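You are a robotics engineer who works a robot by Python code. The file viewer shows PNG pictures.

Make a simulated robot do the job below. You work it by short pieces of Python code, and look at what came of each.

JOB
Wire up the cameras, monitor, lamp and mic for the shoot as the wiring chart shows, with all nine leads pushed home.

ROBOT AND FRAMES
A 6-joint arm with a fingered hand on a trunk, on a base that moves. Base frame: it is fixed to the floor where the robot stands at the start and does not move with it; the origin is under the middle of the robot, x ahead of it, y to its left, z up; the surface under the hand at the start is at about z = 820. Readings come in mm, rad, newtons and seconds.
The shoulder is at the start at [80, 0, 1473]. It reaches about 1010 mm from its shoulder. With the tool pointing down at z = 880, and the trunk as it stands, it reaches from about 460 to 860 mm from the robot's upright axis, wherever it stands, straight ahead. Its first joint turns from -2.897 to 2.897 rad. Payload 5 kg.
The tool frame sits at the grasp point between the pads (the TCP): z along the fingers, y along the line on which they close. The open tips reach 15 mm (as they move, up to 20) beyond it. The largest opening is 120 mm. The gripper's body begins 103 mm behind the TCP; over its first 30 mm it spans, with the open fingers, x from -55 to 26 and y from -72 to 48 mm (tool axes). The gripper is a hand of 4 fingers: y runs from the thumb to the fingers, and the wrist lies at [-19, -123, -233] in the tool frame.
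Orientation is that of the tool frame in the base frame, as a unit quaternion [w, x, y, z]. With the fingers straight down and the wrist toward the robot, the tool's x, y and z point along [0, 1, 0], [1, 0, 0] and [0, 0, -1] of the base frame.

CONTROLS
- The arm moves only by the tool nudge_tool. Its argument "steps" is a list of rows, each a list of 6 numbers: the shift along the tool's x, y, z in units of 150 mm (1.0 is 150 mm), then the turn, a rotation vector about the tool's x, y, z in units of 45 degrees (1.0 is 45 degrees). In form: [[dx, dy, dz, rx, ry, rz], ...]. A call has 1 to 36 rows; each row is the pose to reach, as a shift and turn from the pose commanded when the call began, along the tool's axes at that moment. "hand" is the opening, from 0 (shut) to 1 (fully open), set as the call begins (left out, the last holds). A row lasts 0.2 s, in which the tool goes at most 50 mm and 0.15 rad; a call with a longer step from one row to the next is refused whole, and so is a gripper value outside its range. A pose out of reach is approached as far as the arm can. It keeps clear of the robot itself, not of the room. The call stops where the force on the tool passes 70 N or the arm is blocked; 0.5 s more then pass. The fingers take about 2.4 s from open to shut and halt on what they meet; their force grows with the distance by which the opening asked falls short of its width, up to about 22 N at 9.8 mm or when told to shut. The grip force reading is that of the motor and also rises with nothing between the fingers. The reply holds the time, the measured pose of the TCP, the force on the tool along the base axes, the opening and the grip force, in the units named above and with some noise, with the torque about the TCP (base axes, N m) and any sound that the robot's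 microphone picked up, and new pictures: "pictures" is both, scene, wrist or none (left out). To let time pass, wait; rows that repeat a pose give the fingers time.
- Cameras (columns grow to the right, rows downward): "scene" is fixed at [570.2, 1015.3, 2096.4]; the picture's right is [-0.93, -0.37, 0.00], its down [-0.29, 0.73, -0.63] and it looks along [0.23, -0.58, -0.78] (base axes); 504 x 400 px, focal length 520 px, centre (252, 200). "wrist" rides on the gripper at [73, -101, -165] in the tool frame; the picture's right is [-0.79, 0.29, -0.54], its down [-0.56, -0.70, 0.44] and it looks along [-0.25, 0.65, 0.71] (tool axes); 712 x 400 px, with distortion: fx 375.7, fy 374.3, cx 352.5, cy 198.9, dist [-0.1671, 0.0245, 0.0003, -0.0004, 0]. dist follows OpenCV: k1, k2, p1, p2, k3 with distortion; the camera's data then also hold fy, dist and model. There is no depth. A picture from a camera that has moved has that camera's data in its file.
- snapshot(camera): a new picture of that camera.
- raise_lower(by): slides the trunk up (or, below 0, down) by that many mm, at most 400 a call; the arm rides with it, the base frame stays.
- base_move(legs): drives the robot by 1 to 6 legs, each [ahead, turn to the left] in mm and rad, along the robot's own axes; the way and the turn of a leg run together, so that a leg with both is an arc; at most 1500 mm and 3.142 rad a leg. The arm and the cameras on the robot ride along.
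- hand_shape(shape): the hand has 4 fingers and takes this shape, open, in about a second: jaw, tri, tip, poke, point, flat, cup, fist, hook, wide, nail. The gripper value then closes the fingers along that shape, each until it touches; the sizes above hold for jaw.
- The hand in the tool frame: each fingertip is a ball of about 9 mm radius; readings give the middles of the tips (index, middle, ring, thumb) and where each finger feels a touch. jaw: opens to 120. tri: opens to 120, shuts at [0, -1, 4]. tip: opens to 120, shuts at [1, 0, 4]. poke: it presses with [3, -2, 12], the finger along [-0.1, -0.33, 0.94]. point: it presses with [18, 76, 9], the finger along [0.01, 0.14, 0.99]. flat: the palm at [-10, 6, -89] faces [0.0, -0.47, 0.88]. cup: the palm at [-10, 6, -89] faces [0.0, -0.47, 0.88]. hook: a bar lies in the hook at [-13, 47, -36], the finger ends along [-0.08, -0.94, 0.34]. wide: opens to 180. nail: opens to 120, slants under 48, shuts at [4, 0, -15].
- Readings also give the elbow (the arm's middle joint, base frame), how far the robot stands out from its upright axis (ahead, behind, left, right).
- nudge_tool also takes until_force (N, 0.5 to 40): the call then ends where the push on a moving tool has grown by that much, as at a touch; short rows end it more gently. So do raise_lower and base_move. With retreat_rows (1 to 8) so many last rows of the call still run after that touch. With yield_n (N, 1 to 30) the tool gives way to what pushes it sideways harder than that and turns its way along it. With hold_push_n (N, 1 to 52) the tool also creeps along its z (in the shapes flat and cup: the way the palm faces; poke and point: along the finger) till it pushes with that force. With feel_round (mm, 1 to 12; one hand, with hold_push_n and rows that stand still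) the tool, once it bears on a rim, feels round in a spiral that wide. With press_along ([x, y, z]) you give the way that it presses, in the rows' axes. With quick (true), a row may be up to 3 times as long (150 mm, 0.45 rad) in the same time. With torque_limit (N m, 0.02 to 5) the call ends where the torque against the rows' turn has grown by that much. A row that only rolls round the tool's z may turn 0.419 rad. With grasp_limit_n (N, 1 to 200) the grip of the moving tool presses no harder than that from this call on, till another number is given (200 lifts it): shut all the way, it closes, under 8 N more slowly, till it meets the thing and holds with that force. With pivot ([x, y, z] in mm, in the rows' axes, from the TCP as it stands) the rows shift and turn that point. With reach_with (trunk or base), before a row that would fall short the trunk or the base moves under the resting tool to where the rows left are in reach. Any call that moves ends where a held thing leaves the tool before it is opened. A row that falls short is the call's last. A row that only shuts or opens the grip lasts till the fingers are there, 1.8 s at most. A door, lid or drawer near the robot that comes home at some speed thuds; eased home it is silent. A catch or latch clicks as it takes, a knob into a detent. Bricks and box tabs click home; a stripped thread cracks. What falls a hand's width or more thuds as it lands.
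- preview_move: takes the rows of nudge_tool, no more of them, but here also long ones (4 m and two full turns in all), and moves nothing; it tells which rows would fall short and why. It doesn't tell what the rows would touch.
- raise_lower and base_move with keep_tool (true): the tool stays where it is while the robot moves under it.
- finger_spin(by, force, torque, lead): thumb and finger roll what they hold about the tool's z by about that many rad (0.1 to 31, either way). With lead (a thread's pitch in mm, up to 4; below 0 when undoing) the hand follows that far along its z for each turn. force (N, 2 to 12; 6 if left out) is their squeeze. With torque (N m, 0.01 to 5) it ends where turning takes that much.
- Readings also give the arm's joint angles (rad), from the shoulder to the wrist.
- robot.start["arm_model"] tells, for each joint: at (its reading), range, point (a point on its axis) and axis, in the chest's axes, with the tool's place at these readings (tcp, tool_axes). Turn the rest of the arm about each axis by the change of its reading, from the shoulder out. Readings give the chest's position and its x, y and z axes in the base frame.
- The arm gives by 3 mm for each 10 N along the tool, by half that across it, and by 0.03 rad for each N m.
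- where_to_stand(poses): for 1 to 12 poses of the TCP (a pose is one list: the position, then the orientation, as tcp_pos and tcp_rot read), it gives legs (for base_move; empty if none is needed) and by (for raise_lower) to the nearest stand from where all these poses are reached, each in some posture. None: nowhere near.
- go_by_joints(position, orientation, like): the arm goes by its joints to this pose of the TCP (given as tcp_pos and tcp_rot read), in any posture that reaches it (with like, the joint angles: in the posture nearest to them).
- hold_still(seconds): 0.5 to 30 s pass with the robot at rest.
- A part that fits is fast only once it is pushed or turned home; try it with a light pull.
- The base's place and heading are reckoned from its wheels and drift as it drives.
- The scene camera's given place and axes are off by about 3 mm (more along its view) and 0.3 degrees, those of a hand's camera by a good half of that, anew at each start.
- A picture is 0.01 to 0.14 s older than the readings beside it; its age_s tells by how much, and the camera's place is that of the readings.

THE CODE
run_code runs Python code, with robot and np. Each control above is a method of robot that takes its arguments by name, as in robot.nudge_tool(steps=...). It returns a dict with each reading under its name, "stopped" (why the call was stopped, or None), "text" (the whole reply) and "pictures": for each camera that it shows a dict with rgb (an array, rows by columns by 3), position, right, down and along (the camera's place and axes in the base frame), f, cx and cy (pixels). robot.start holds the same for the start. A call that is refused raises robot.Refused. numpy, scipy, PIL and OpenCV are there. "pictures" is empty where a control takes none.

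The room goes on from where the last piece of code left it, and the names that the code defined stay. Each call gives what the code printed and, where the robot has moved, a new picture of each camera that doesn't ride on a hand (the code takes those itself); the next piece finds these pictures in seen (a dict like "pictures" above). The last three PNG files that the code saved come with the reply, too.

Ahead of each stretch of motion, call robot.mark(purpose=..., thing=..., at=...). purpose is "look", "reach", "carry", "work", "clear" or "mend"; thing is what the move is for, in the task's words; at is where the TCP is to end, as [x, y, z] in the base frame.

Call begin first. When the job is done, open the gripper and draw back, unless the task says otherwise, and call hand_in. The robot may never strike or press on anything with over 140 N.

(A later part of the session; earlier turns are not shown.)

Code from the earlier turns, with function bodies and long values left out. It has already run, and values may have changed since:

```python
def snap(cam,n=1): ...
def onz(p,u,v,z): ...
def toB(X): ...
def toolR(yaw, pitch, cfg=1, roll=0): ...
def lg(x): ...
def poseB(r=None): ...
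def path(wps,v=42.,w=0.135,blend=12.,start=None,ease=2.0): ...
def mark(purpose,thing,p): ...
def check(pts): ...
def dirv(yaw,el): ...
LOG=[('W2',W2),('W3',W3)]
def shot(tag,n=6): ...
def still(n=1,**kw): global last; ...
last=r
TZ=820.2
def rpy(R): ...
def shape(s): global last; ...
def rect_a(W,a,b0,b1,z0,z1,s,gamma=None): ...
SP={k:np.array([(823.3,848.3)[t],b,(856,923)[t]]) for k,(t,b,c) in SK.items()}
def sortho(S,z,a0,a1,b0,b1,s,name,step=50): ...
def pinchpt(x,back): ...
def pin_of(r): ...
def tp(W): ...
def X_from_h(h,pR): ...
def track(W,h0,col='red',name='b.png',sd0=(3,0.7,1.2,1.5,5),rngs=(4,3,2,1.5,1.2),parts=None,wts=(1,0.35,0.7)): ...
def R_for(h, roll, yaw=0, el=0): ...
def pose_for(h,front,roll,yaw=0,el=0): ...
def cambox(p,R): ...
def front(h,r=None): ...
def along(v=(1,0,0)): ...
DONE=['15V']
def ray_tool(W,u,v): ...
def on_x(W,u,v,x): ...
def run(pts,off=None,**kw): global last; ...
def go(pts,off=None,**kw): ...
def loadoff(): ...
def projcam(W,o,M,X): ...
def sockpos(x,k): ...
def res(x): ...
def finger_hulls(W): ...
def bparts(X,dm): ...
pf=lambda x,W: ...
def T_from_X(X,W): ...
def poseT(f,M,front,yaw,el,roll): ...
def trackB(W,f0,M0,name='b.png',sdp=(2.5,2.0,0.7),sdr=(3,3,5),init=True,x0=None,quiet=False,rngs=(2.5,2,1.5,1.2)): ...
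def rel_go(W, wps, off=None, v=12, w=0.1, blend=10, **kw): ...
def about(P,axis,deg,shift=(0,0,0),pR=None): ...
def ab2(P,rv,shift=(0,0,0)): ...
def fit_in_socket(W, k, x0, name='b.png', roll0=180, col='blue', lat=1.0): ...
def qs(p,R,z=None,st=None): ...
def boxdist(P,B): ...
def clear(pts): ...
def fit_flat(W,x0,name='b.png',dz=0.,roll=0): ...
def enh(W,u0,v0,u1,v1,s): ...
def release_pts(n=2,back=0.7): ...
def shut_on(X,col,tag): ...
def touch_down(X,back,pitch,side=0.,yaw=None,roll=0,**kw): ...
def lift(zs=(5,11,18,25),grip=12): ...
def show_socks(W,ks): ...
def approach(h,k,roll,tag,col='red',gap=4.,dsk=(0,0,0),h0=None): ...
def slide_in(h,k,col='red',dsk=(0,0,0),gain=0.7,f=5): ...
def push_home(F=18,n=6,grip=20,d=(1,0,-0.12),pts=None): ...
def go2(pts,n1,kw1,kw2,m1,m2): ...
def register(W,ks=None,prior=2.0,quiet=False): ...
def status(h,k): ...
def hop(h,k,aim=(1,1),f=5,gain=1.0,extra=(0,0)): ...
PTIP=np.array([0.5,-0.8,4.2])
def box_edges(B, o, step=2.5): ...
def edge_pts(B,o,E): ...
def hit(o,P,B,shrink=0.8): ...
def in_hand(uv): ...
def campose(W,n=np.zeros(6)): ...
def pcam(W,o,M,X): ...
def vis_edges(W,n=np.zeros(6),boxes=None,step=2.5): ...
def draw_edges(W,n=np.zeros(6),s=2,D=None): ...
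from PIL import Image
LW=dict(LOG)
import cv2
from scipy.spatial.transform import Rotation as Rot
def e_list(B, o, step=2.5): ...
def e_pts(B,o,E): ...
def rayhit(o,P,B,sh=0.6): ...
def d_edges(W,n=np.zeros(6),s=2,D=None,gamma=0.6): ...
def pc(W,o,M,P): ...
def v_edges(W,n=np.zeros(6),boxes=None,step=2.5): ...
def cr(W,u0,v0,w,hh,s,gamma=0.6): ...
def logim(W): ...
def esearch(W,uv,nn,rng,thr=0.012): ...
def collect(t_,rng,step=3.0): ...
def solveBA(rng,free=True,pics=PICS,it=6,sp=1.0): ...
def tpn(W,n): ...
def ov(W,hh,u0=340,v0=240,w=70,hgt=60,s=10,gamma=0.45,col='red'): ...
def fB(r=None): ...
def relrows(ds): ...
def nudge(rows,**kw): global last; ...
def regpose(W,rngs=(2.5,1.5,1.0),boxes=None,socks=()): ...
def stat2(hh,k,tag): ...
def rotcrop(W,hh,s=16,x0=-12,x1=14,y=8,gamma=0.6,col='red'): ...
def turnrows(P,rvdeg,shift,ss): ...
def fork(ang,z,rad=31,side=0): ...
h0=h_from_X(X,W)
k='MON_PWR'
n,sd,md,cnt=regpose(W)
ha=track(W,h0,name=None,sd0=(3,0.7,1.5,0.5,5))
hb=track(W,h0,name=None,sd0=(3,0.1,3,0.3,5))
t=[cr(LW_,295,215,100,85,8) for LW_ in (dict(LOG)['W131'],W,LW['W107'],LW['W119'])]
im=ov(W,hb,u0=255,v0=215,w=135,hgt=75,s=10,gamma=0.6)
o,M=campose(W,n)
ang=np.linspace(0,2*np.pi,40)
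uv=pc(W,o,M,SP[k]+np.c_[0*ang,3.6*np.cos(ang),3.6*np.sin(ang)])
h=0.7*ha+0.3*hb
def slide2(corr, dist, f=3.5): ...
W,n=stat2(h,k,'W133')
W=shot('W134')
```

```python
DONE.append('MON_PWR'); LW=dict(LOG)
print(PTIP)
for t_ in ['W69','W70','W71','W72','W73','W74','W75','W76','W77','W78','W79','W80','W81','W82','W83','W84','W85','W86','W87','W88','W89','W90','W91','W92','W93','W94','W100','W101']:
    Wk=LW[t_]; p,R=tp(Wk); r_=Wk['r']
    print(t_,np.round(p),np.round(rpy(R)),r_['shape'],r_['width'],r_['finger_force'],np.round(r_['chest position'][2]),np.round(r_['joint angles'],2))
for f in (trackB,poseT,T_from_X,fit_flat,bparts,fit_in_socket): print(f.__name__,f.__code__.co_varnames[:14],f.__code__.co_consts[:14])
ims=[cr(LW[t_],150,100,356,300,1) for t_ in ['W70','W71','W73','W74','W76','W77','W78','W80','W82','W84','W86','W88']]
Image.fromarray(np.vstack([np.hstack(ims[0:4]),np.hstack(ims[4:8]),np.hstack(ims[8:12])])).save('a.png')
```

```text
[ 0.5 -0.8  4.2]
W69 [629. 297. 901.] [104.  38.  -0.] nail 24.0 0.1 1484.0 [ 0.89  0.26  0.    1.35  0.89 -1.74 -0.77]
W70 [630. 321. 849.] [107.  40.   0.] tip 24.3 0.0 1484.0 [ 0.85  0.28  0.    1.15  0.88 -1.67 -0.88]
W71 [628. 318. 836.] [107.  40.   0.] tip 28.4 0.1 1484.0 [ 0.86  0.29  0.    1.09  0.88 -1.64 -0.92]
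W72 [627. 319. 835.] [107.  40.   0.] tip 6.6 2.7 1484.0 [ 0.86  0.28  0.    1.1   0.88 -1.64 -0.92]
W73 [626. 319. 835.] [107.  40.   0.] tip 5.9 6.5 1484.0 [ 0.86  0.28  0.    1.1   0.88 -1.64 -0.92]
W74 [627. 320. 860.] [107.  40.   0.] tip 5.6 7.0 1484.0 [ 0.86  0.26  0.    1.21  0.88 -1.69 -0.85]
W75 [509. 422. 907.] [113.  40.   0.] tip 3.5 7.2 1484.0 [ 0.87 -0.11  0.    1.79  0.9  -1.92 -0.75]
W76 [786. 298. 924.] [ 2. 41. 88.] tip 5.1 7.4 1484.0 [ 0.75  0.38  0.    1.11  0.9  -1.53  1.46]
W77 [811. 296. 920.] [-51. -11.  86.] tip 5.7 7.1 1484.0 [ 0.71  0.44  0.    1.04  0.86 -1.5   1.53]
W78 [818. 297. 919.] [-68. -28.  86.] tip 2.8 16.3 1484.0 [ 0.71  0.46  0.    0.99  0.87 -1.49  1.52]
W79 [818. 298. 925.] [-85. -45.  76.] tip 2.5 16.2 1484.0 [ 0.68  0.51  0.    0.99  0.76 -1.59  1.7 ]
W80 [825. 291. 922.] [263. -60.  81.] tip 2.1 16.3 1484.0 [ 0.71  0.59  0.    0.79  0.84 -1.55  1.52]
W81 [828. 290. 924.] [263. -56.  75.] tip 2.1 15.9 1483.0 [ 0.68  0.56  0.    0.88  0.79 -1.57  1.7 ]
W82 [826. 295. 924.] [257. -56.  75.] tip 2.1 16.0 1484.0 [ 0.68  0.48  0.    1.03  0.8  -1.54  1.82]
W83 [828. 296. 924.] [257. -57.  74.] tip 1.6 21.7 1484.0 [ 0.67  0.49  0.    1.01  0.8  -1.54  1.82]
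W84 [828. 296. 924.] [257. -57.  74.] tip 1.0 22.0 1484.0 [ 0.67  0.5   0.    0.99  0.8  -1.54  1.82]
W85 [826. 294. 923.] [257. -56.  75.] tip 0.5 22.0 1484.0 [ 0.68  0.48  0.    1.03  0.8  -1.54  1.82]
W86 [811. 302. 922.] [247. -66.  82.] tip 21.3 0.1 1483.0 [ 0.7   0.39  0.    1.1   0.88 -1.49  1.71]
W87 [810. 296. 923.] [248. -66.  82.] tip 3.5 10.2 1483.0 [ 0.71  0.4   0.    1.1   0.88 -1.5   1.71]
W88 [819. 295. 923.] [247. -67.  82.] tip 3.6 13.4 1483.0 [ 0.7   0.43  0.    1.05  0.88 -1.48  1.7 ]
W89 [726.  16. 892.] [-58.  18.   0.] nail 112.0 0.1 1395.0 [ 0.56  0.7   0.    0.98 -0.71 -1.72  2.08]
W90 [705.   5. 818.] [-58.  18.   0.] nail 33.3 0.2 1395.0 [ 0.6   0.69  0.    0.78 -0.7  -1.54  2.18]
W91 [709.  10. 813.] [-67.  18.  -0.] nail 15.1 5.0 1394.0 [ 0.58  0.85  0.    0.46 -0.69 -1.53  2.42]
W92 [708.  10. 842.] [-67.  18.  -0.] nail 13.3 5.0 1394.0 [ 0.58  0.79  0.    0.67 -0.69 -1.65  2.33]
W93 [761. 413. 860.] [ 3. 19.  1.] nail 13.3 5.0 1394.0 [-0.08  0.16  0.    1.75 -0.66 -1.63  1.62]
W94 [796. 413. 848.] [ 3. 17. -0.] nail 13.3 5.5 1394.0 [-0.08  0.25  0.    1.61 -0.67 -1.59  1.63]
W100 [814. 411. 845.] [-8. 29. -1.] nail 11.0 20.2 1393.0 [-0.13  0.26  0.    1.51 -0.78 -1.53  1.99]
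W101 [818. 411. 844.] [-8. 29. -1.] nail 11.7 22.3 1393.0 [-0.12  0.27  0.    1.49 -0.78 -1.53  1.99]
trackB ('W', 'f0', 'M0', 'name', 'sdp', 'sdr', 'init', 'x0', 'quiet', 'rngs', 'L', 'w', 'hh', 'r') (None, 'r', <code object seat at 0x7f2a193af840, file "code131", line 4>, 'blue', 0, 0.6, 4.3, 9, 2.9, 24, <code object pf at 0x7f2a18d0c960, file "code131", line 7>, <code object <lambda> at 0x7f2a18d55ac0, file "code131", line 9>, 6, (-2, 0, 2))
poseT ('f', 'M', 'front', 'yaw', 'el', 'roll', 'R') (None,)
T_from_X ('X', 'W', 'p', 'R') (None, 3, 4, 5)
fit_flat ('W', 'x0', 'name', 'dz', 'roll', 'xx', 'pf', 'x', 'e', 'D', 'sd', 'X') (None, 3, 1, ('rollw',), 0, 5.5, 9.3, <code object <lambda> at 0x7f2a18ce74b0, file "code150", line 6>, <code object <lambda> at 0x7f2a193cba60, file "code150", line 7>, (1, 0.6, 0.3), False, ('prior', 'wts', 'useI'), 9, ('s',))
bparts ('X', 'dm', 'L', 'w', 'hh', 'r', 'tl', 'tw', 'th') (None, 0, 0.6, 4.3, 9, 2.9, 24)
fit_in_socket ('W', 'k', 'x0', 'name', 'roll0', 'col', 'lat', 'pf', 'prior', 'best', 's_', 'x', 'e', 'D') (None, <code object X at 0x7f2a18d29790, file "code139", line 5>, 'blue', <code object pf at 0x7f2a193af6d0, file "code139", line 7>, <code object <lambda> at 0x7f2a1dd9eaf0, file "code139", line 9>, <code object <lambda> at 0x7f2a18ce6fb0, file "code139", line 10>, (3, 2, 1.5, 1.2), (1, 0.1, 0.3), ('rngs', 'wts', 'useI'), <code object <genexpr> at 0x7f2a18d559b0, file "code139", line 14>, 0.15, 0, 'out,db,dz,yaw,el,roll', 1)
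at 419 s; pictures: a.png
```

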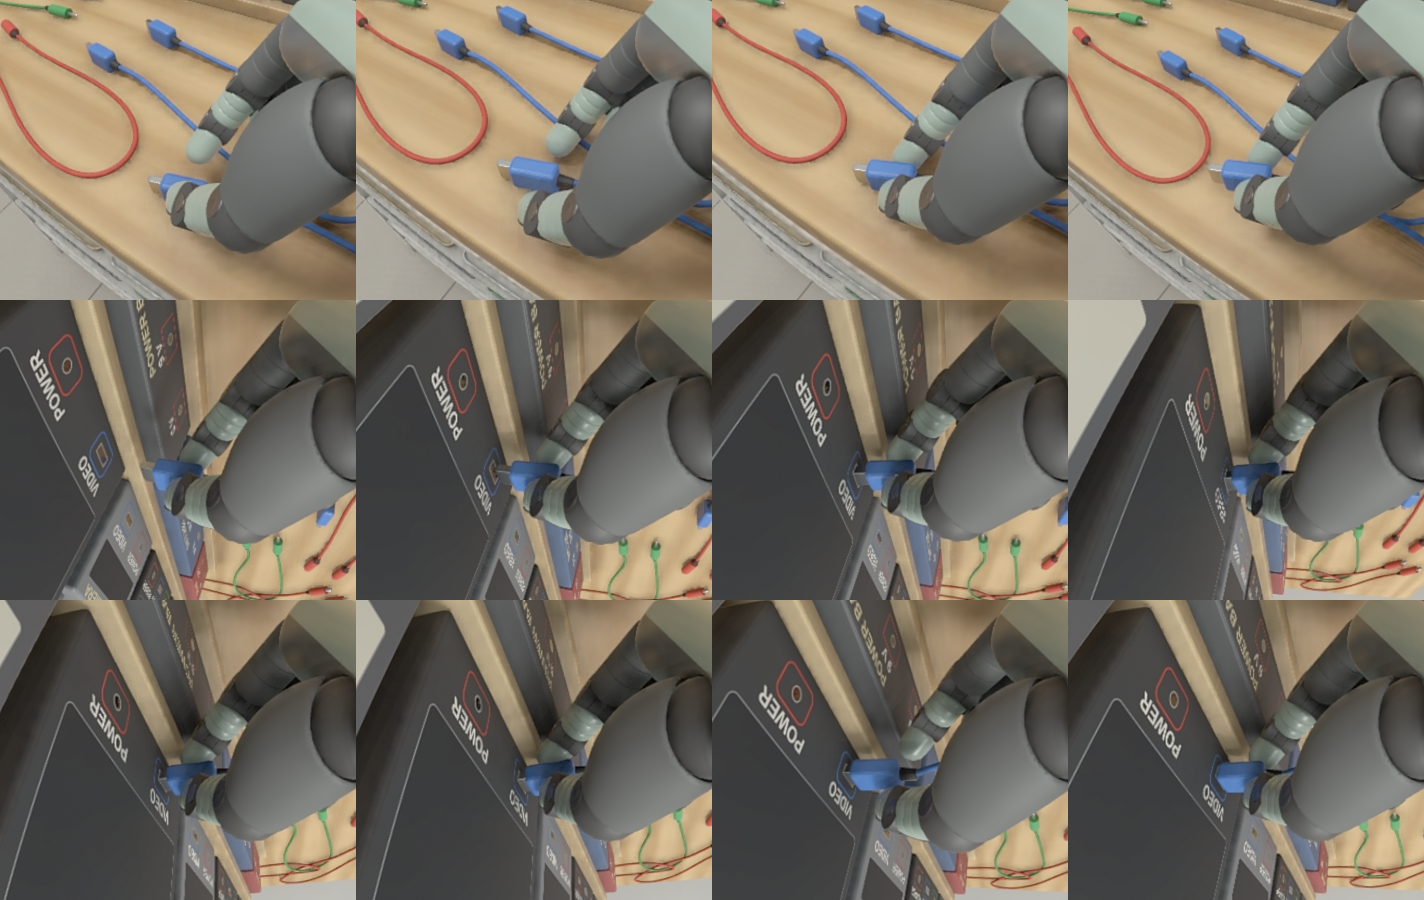

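```python
t=[cr(LW['W71'],285,250,70,50,7),cr(LW['W90'],290,235,70,50,7),cr(LW['W94'],275,225,70,50,7),cr(LW['W77'],270,245,70,50,7)]
def sockim(W,k,s=14):
    return cv2.resize(np.clip(rect_a(W,SP[k][0],SP[k][1]-17.5,SP[k][1]+17.5,SP[k][2]-12.5,SP[k][2]+12.5,s,gamma=0.5),0,255).astype(np.uint8),(490,350))
t2=[sockim(LW['W76'],'MON_VID'),sockim(LW['W74'],'SW_OUT'),sockim(LW['W103'],'IN_B'),sockim(LW['W103'],'BC_VID')]
Image.fromarray(np.vstack([np.hstack(t[:2]),np.hstack(t[2:]),np.hstack(t2[:2]),np.hstack(t2[2:])])).save('a.png')
```

```text
at 419 s; pictures: a.png
```

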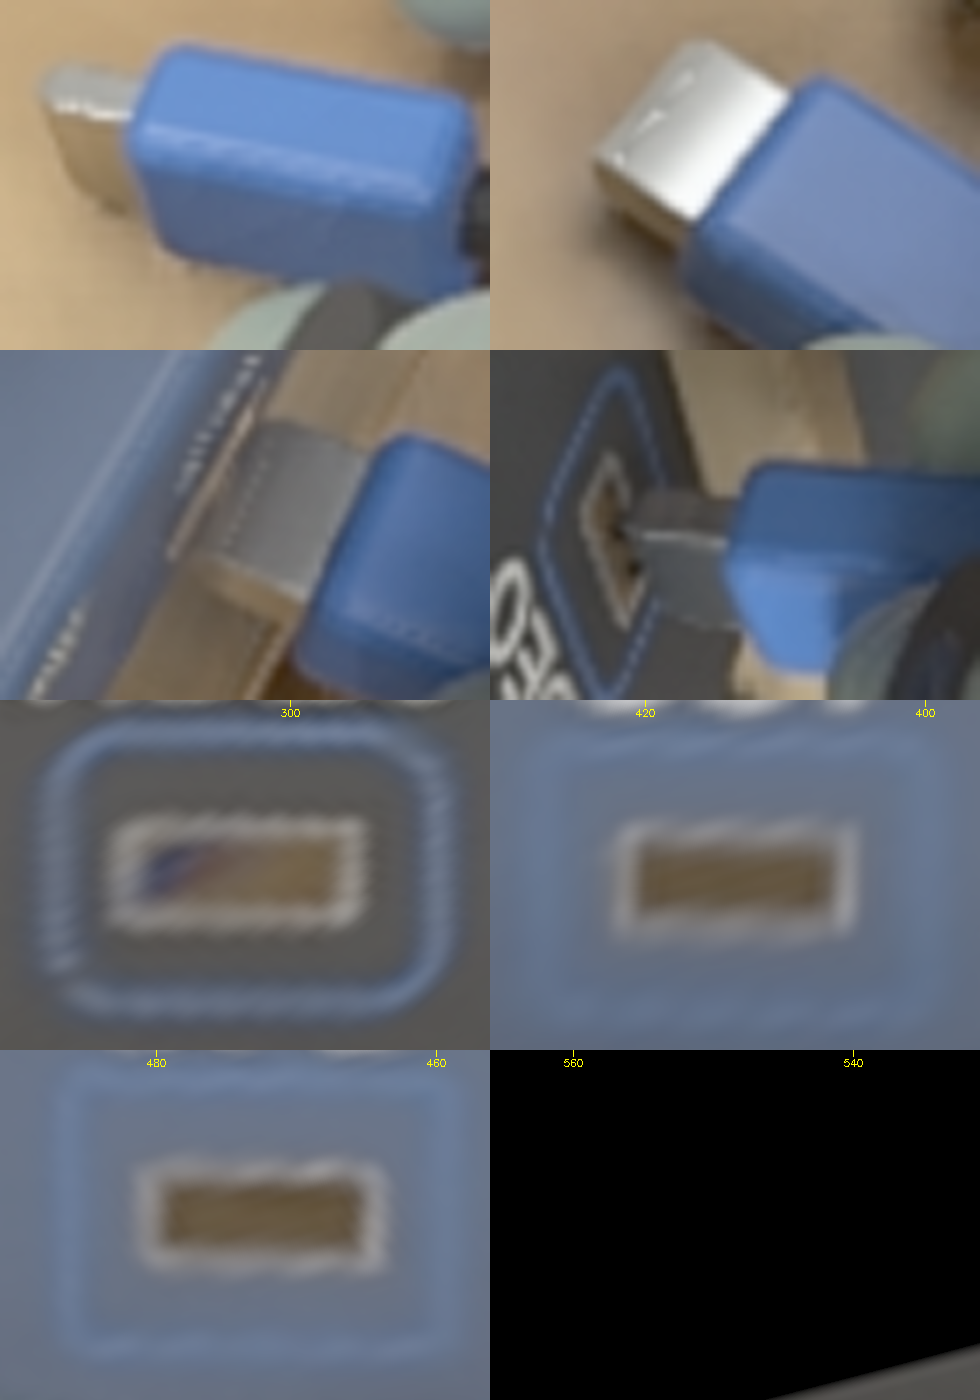

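```python
Xb3=fit_flat(LW['W73'],np.array([622,345,107.]),name=None,roll=90) if False else None
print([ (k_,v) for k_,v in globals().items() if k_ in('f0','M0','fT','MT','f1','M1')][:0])
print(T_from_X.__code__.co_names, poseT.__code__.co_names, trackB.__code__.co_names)
W=LW['W74']
for nm in ('fB0','MB0','f_','M_','fb','Mb','fh','Mh','f','M'):
    if nm in globals() and not callable(globals()[nm]): print(nm,np.round(globals()[nm],2))
# refit the first blue root as it was gripped
u=toB(onz(LW['W71'],305,272,TZ+9.4)); v=toB(onz(LW['W71'],352,276,TZ+9.4)); print(u,v,np.degrees(np.arctan2(*(u-v)[[1,0]])))
X=fit_flat(LW['W71'],np.array([u[0],u[1],np.degrees(np.arctan2(*(u-v)[[1,0]]))]),name='a.png',roll=90); print(X)
print(T_from_X(X,LW['W71']))
f3,M3=T_from_X(X,LW['W71'])
o_=trackB(LW['W73'],f3,M3,name='b.png'); print(o_)
```

```text
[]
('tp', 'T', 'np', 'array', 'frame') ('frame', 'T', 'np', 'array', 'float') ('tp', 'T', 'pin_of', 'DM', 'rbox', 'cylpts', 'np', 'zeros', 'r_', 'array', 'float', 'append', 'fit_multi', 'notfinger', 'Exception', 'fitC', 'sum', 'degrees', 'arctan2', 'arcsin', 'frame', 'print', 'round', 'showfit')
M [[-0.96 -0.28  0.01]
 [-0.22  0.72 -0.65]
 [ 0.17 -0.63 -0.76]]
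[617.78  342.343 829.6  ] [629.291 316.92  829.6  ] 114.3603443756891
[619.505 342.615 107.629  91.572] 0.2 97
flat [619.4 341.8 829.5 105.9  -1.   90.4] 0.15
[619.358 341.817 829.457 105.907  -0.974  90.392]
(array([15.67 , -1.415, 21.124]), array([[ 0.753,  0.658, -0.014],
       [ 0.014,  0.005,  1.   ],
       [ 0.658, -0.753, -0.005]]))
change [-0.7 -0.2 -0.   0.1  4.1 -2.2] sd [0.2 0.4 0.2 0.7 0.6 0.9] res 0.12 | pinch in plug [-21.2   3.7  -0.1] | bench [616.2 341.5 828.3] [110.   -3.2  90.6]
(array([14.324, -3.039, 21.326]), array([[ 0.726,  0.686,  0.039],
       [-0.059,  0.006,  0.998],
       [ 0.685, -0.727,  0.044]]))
at 419 s; pictures: a.png, b.png
```

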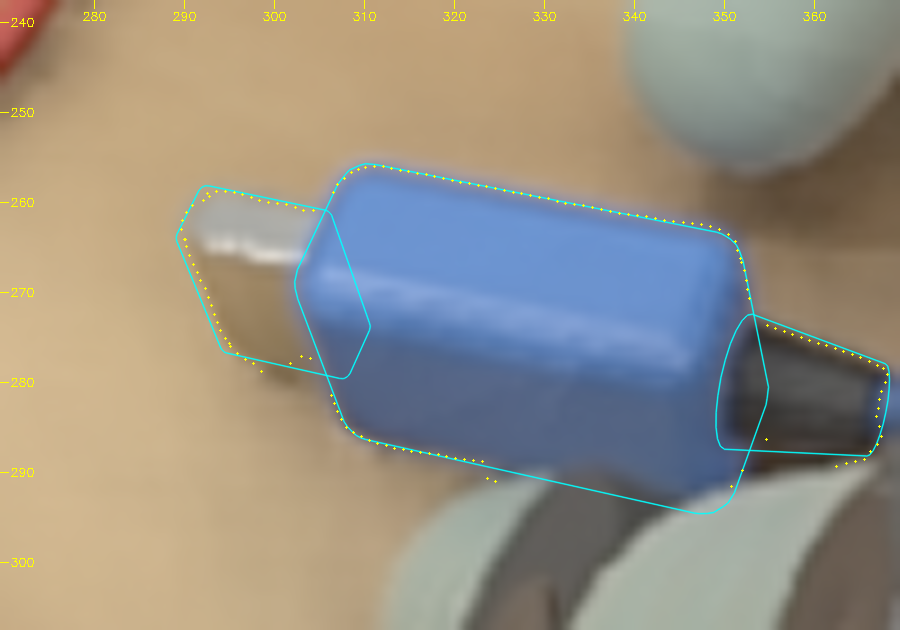

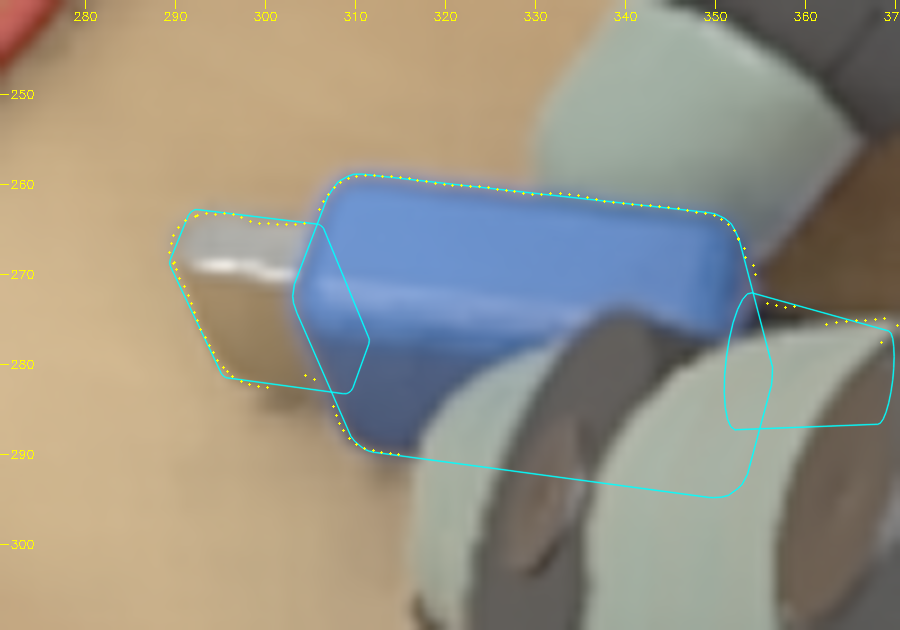

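```python
def tipat(c,R): return (np.array(c,float)-R@PTIP,R)
S=snap('scene',8); sortho(S,830,640,860,330,640,5,'a.png',step=20)
Xg=np.array([697,482,829.6,85,0])
for pitch in (36,40,44):
    R=toolR(82,pitch); p,_=tipat(pinchpt(Xg,24),R)
    print(pitch,[(z,qs(p,R,z)) for z in (1310,1400,1450,1500,1550)])
Mf=np.array([[0.753,0.658,-0.014],[0.014,0.005,1],[0.658,-0.753,-0.005]]); ff=PTIP+24*Mf[:,0]
p,R=poseT(ff,Mf,SP['BC_VID'],0,0,180); print(p,[(z,qs(p,R,z)) for z in (1310,1400,1450,1500,1550)])
```

```text
36 [(1310, (array([ 0.48, -0.02,  2.02,  0.68, -1.45,  0.03]), np.float64(0.55))), (1400, (array([ 0.48, -0.06,  1.79,  0.72, -1.24, -0.15]), np.float64(0.76))), (1450, (array([ 0.48, -0.05,  1.65,  0.76, -1.13, -0.25]), np.float64(0.87))), (1500, (array([ 0.48, -0.03,  1.48,  0.82, -1.03, -0.37]), np.float64(0.98))), (1550, (array([ 0.48,  0.01,  1.27,  0.9 , -0.93, -0.52]), np.float64(0.92)))]
40 [(1310, (array([ 0.51, -0.01,  1.98,  0.76, -1.44,  0.02]), np.float64(0.57))), (1400, (array([ 0.51, -0.05,  1.75,  0.8 , -1.25, -0.17]), np.float64(0.76))), (1450, (array([ 0.51, -0.04,  1.6 ,  0.84, -1.15, -0.29]), np.float64(0.86))), (1500, (array([ 0.51, -0.02,  1.42,  0.9 , -1.05, -0.42]), np.float64(0.96))), (1550, (array([ 0.51,  0.03,  1.21,  0.99, -0.96, -0.57]), np.float64(0.86)))]
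44 [(1310, (array([ 0.54, -0.01,  1.95,  0.83, -1.43,  0.01]), np.float64(0.58))), (1400, (array([ 0.54, -0.04,  1.71,  0.88, -1.26, -0.2 ]), np.float64(0.75))), (1450, (array([ 0.54, -0.03,  1.55,  0.92, -1.16, -0.32]), np.float64(0.84))), (1500, (array([ 0.54,  0.  ,  1.36,  0.98, -1.08, -0.46]), np.float64(0.93))), (1550, (array([ 0.54,  0.06,  1.14,  1.07, -0.99, -0.63]), np.float64(0.79)))]
[822.015 545.648 922.99 ] [(1310, (array([ 0.25,  0.19,  1.87,  0.77, -1.5 ,  2.25]), np.float64(0.5))), (1400, (array([ 0.25,  0.14,  1.67,  0.8 , -1.32,  2.07]), np.float64(0.69))), (1450, (array([ 0.25,  0.13,  1.54,  0.83, -1.22,  1.96]), np.float64(0.78))), (1500, (array([ 0.25,  0.14,  1.37,  0.88, -1.12,  1.84]), np.float64(0.88))), (1550, (array([ 0.25,  0.18,  1.18,  0.95, -1.03,  1.69]), np.float64(0.83)))]
at 419 s; pictures: a.png
```

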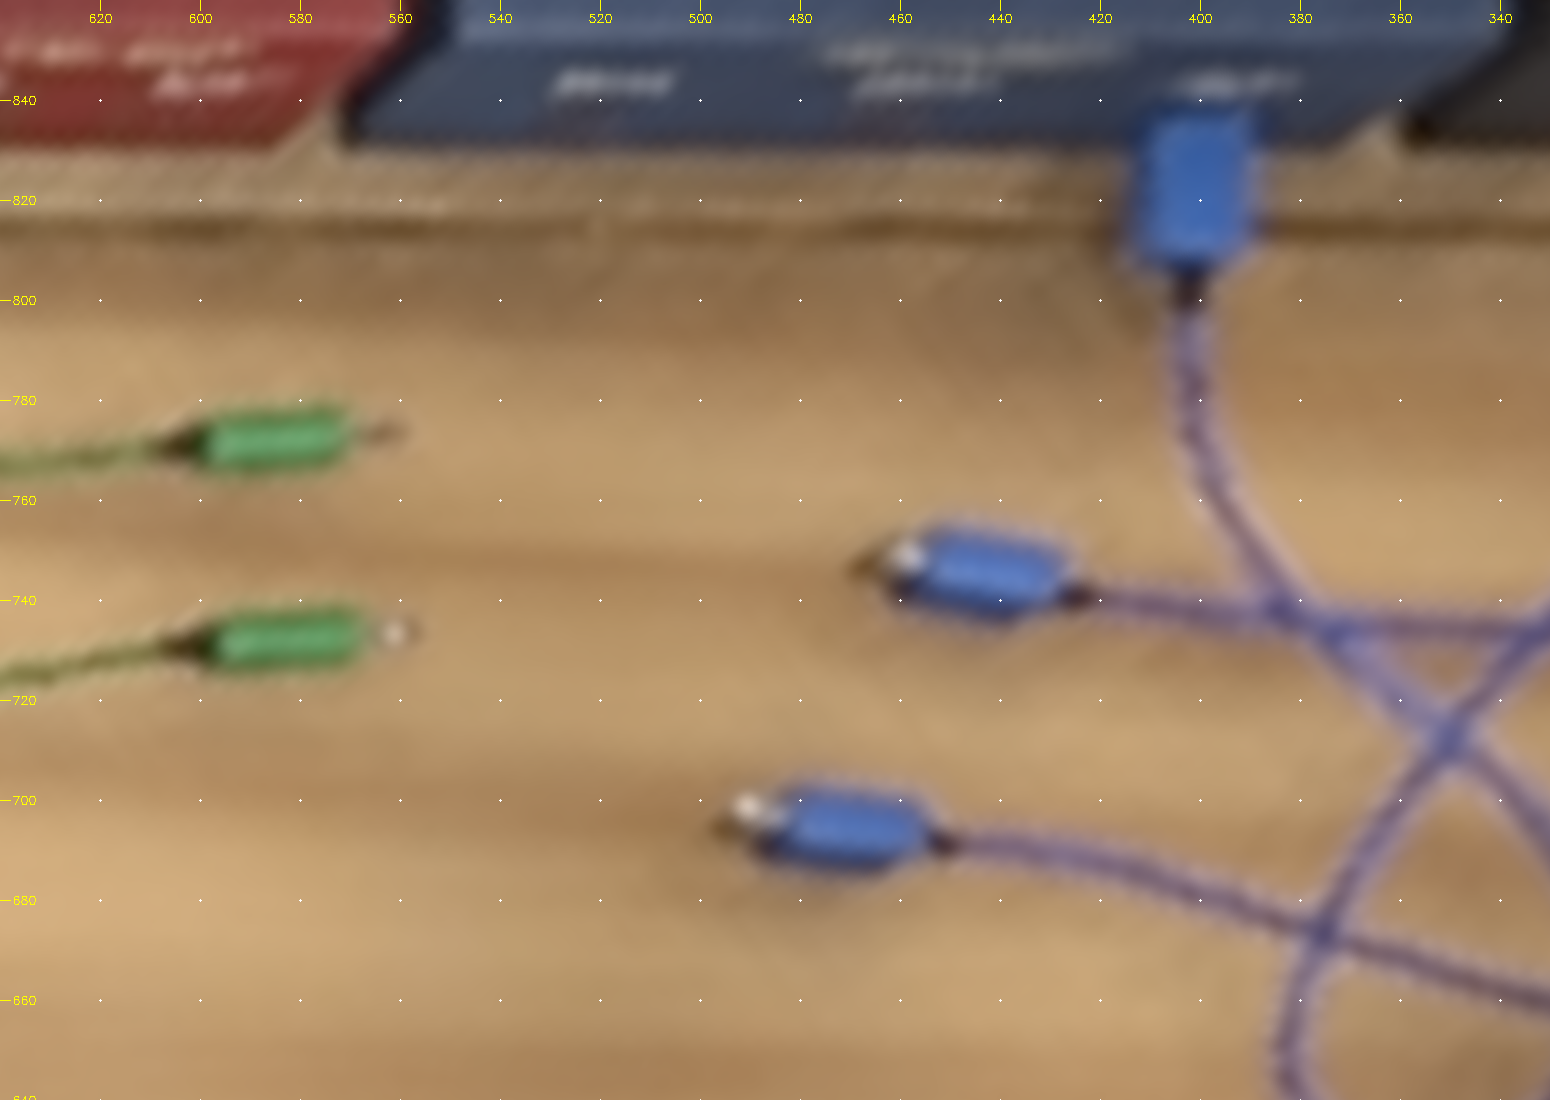

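```python
Xg=np.array([695,484,829.6,83,0]); Rg=toolR(80,40); cg=pinchpt(Xg,24)
p0,R0,pts=release_pts(2,back=2)
pA=tipat(cg+[0,-25,85],Rg)
wps=[(p0+[-14,0,12],R0),(p0+[-50,15,60],toolR(8,27)),(np.array([720,360,975.]),toolR(50,35)),pA]
pp=path(wps,start=pts[-1],blend=25); clear(pts+pp); check(pts+pp)
mark('clear','monitor lead',wps[1][0])
go(pts+pp[:2],off=loadoff(),hand=22/120)
mark('reach','blue lead for the black camera',tipat(cg,Rg)[0])
go(path(wps[1:],blend=25))
shape('tip')
go(path([tipat(cg+[0,-6,28],Rg)],v=20),hand=30/120)
W=shot('W135')
X=fit_flat(W,np.array([695,484,83.]),name='b.png',roll=90)
Image.fromarray(cr(W,0,0,712,400,2)).save('a.png')
```

```text
clearance cam, wrist, body [45. 97. 34.] at rows [0 0 0]
n 17 qmin [ 0.27  0.07  1.73 -0.57 -1.7   0.18] qmax [ 0.57  0.44  2.32  0.76 -1.62  1.36] nan 0 maxstep 0.14
t 420.3 p [810.6 233.4 931.4] F [-1.1 -1.1 -0.5] w 22.5 gf 0.1 stop None
t 423.6 p [693.3 431.2 918.9] F [ 0.8  0.4 -1.5] w 22.4 gf 0.1 stop None
t 424.5 p [693.3 431.3 918.8] F [-0.  -0.3  0.2] w 118.5 gf 0.0 stop None
t 425.9 p [690.5 452.  857.4] F [-0.3 -0.2 -1.1] w 52.4 gf 0.1 stop None
[696.195 481.727  82.309  90.451] 0.17 87
flat [695.6 481.  829.5  81.4  -0.7  90.1] 0.17
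at 426 s; pictures: scene, b.png, a.png
```

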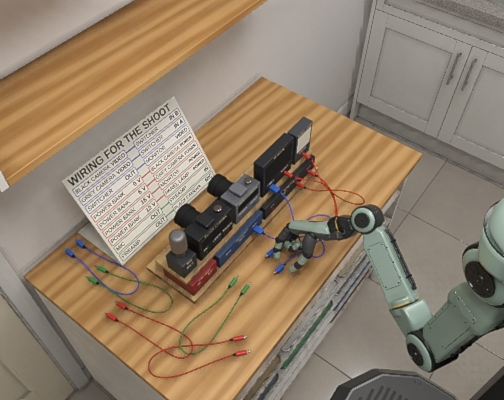

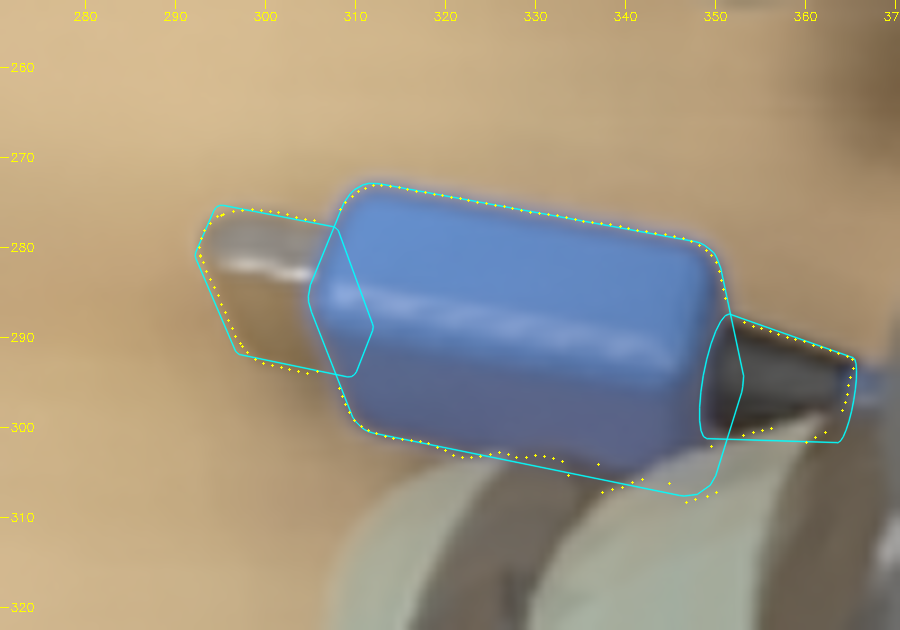

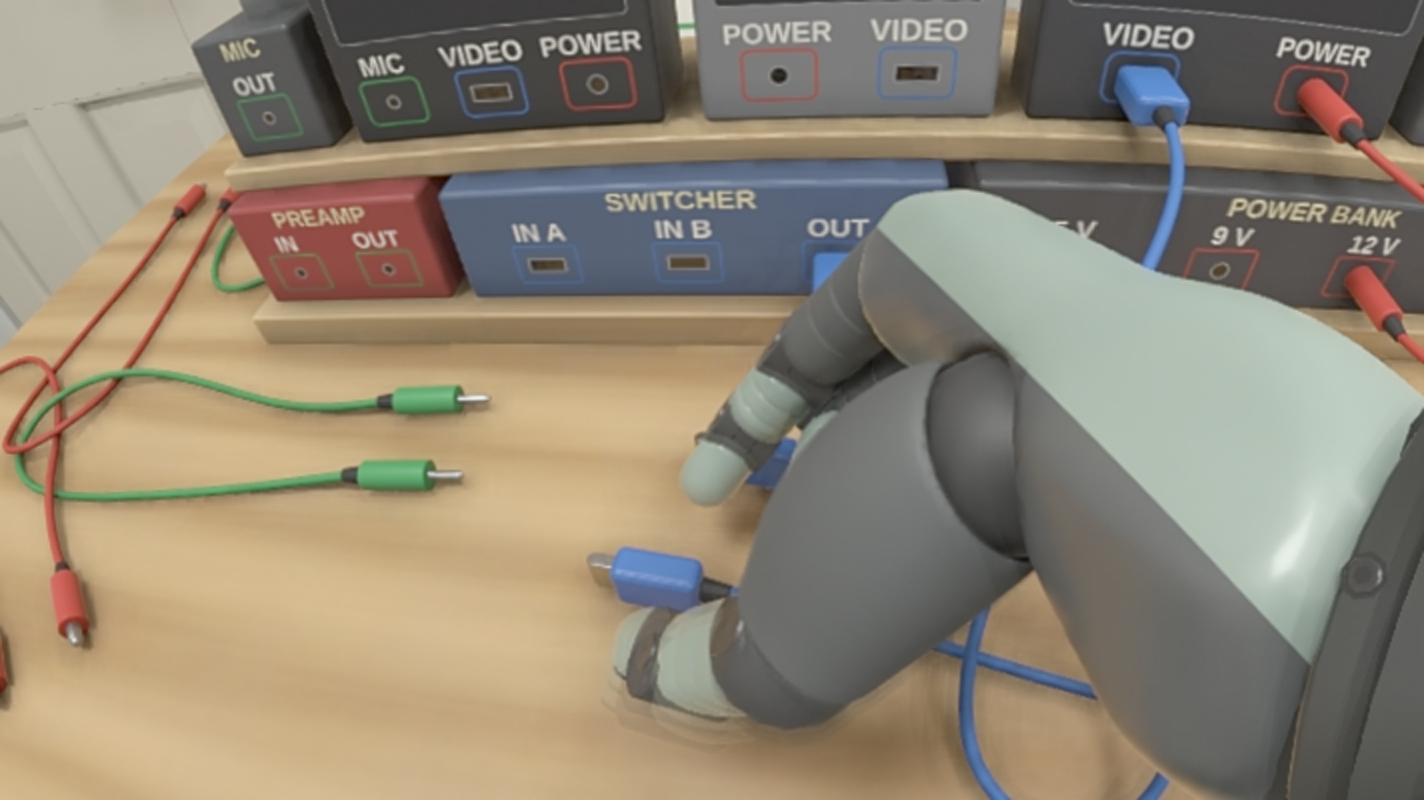

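```python
n,sd,md,cnt=regpose(W); print('reg',np.round(n,1),np.round(sd,2),md,cnt)
Rg=toolR(X[3]-2.5,40); cg=pinchpt(X,24.0)
pp=path([tipat([cg[0],cg[1],TZ+22],Rg),tipat([cg[0],cg[1],TZ+9.3],Rg)],v=5,blend=4)
go(pp,until_force=1.5,hand=28/120)
p,R=poseB(); print('balls',np.round(p+np.array(last['fingertips'])[[0,3]]@R.T-[0,0,TZ],1))
W=shot('W136')
X=fit_flat(W,np.array([X[0],X[1],X[3]]),name='b.png',roll=90)
f0,M0=T_from_X(X,W); print('pinch in plug',np.round(M0.T@(PTIP-f0),1), np.round(M0.T@(pin_of(last)-f0),1))
Image.fromarray(cr(W,250,200,200,150,5)).save('a.png')
```

```text
reg [-0.1 -0.1 -0.1 -0.4  0.3  2.2] [0.2  0.26 0.34 0.61 2.13 0.94] 0.16715002080344638 114
t 428.1 p [692.8 453.  837.3] F [-0.9 -0.4  0.3] w 27.2 gf 0.1 stop stopped in row 6: the force on the tool changed by as much as was asked; the commanded pose now lies on the row's line, as far along as the tool got
   | stopped in row 6: the force on the tool changed by as much as was asked; the commanded pose now lies on the row's line, as far along as the tool got
balls [[716.8 452.1  13.3]
 [669.2 460.   14.8]]
[696.8   481.84   83.333  92.18 ] 0.19 106
flat [696.4 481.2 829.5  81.6  -0.8  91. ] 0.13
pinch in plug [-25.4   4.5  -0.2] [-25.5   4.4   1. ]
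at 428 s; pictures: scene, b.png, a.png
```

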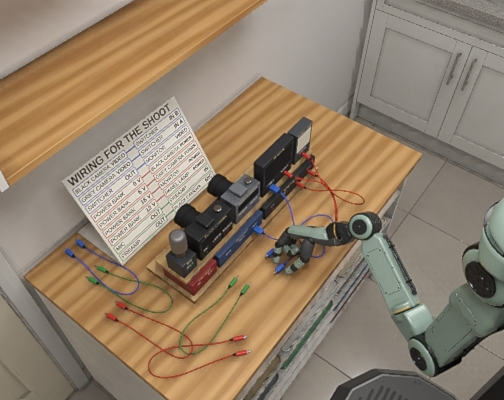

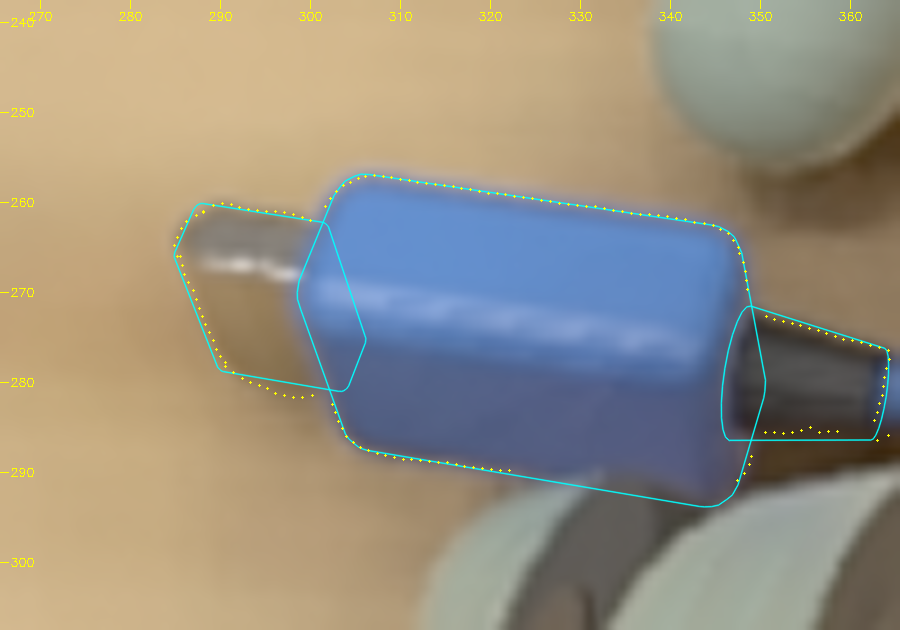

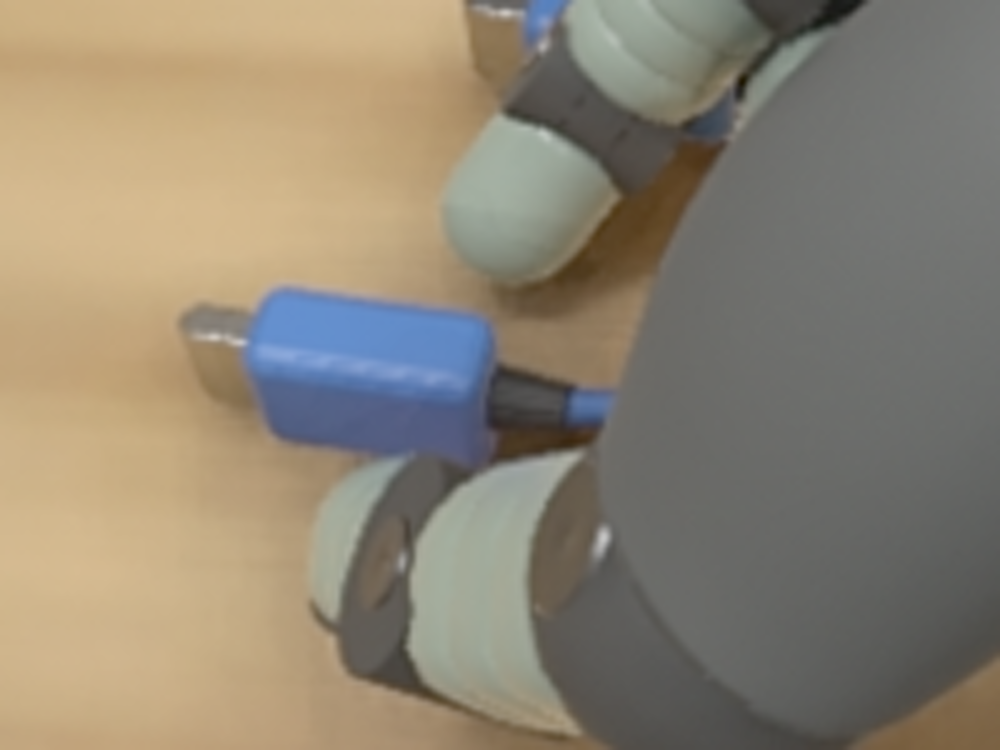

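```python
d=dirv(X[3],0)
nudge(relrows([d*.6+[0,0,-2],d*1.2+[0,0,-3.9]]),until_force=3)
print(np.round(poseB()[0]+np.array(last['fingertips'])[[0,3]]@poseB()[1].T-[0,0,TZ],1))
still(2,hand=0,grasp_limit_n=9)
W=shot('W137')
f0,M0=T_from_X(X,W)
f1,M1=trackB(W,f0,M0,name='b.png')
```

```text
t 429.2 p [692.  453.2 836.1] F [ 0.7 -1.   2.7] w 24.6 gf 0.1 stop stopped in row 2: the force on the tool changed by as much as was asked; the commanded pose now lies on the row's line, as far along as the tool got
   | touch: [-, -, -, [-7.0, -26.2, 15.8]]
   | stopped in row 2: the force on the tool changed by as much as was asked; the commanded pose now lies on the row's line, as far along as the tool got
[[716.  452.3  12.1]
 [669.  461.3  13. ]]
t 430.9 p [691.9 453.3 836.1] F [-0.7 -1.   1.7] w 0.2 gf 8.8 stop None
   | mean force: [-0.52, 0.19, 2.37]
   | touch: [[2.2, 4.4, 5.6], -, -, [0.5, -8.5, 5.6]]
change [ 1.5 -2.4 -0.3  1.1  0.5 -0.2] sd [0.4 1.2 0.8 1.  0.7 0.9] res 0.11 | pinch in plug [-25.3   5.4  -1.1] | bench [696.  482.7 826.9] [82.1 -1.  92.1]
at 431 s; pictures: scene, b.png
```

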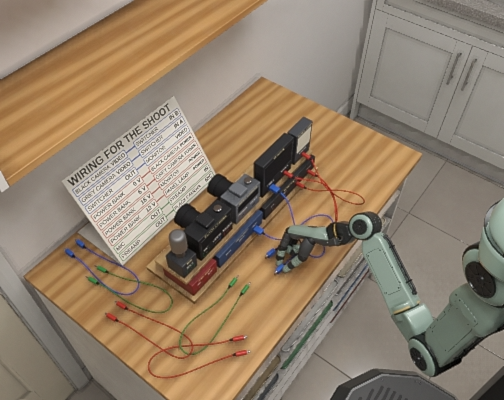

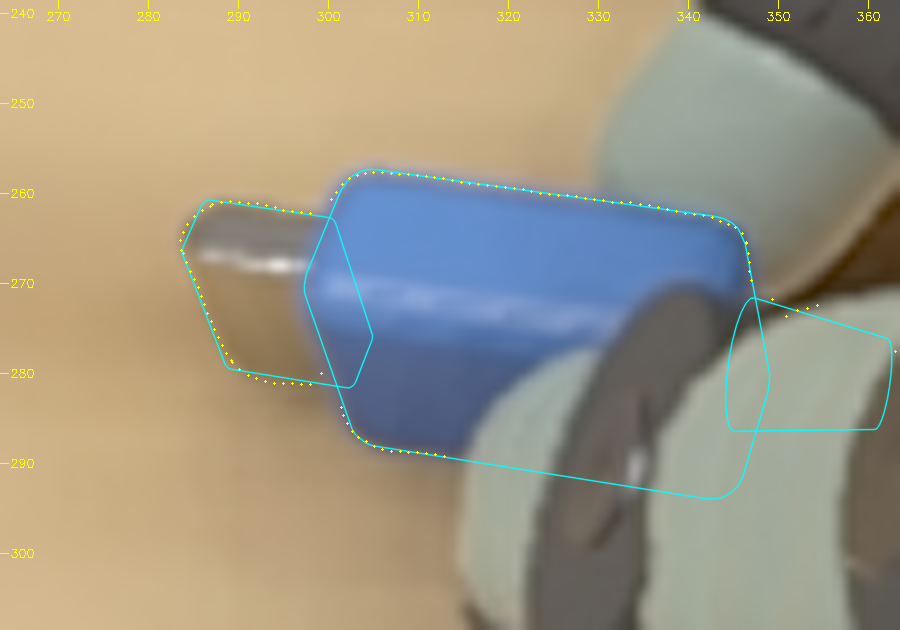

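```python
for t_ in ('W72','W73','W74','W75','W76','W78','W85','W87','W88'): r_=LW[t_]['r']; print(t_,r_['width'],r_['finger_force'],np.round(np.array(r_['fingertips'])[[0,3]],1).tolist(),[None if x is None else np.round(x,1).tolist() for x in r_['touch']] if not isinstance(r_['touch'],str) else r_['touch'])
r_=last; print(r_['width'],r_['finger_force'],np.round(np.array(r_['fingertips'])[[0,3]],1).tolist(),r_['touch'])
Image.fromarray(np.hstack([cr(W,270,210,130,120,6),cr(LW['W73'],270,210,130,120,6)])).save('a.png')
```

```text
W72 6.6 2.7 [[2.4, 11.0, 5.7], [0.5, -16.7, 3.0]] [[1.8, 4.2, 6.5], None, None, [-4.4, -16.6, 11.4]]
W73 5.9 6.5 [[1.9, 10.4, 5.9], [1.0, -15.7, 2.3]] [[2.1, 3.7, 4.3], None, None, [0.3, -8.8, 4.8]]
W74 5.6 7.0 [[3.0, 9.7, 4.8], [1.0, -15.7, 2.3]] [[2.1, 2.5, 5.0], None, None, [1.4, -8.7, 4.3]]
W75 3.5 7.2 [[2.6, 9.9, 5.9], [2.2, -15.3, 3.5]] [[2.1, 4.4, 5.3], None, None, [2.1, -8.0, 4.2]]
W76 5.1 7.4 [[1.7, 10.2, 4.7], [1.6, -15.7, 3.5]] [[1.9, 3.1, 4.7], None, None, [2.2, -7.8, 3.8]]
W78 2.8 16.3 [[6.7, 11.1, 6.6], [0.1, -13.1, 2.6]] [[5.1, 5.3, 5.9], None, None, [2.0, -6.0, 3.0]]
W85 0.5 22.0 [[2.4, 12.1, 5.5], [-6.5, -12.0, 2.4]] [[1.2, 5.8, 5.1], None, None, [-4.3, -4.1, 3.2]]
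W87 3.5 10.2 [[2.0, 10.9, 5.9], [0.4, -14.1, 4.8]] [[3.5, 4.9, 5.7], None, None, [1.9, -6.6, 4.7]]
W88 3.6 13.4 [[2.5, 12.3, 5.9], [-2.5, -12.2, 2.9]] [[0.6, 6.2, 4.5], None, None, [-1.6, -4.7, 2.8]]
0.2 8.8 [[1.3, 11.3, 6.4], [1.2, -15.2, 4.3]] [[2.2, 4.4, 5.6], None, None, [0.5, -8.5, 5.6]]
at 431 s; pictures: a.png
```

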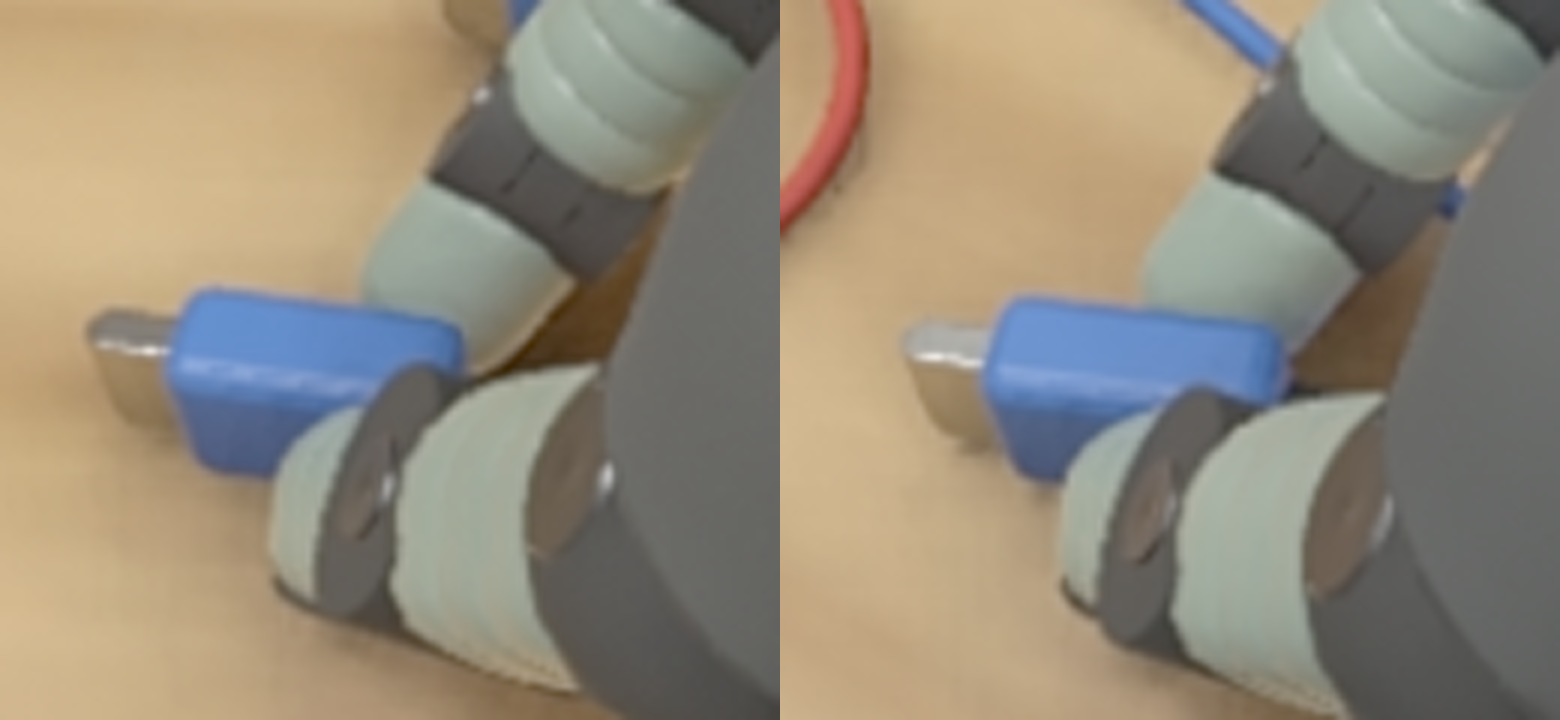

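```python
k='BC_VID'
f1,M1=trackB(W,f0+M0@np.array([1.0,1.2,0]),M0,name=None,sdp=(2.5,0.5,0.7))
pe,Re=poseT(f1,M1,SP[k]+[-9.5-20,0,0.5],0,0,180)
p0,R0=poseB()
l=[(p0+[0,0,z],R0) for z in (5,12,22)]
from scipy.spatial.transform import Slerp
def mixR(Ra,Rb,s): return Slerp([0,1],Rot.from_matrix([Ra,Rb]))(s).as_matrix()
wps=[(p0+[3,12,70],mixR(R0,Re,0.12)),(np.array([750,530,930.]),mixR(R0,Re,0.8)),(pe+[-15,0,1],Re),(pe,Re)]
pp=path(wps,start=l[-1],v=25,w=0.12,blend=20); clear(l+pp); check(l+pp)
mark('carry','blue lead into the black camera',pe)
go(l+pp,grasp_limit_n=10,hand=0)
W=shot('W138')
f2,M2=trackB(W,f1,M1,name='b.png')
Image.fromarray(cr(W,0,0,712,400,2)).save('a.png')
```

```text
change [-0.7 -0.1 -2.7 -0.1 -0.7 -1.9] sd [0.2 0.4 0.3 0.7 0.5 0.8] res 0.14 | pinch in plug [-24.1   1.9   1.3] | bench [694.1 481.7 829.8] [80.9 -2.7 90.9]
clearance cam, wrist, body [101. 181.  84.] at rows [22 22 22]
n 23 qmin [ 0.25 -0.05  1.98  0.67 -1.65  0.07] qmax [ 0.51  0.13  2.15  0.74 -1.41  2.32] nan 0 maxstep 0.16
t 436.0 p [792.  544.7 920.5] F [ 0.6  0.7 -0.1] w 0.6 gf 4.8 stop None
   | touch: [[1.5, 5.0, 6.3], -, -, [2.0, -6.8, 5.1]]
change [-0.3 -0.2  0.  -1.   3.6 -1.6] sd [0.2 0.4 0.2 0.9 0.5 0.8] res 0.18 | pinch in plug [-24.3   2.1   1. ] | bench [820.2 550.7 924. ] [  1.8   3.2 178.8]
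at 436 s; pictures: scene, b.png, a.png
```

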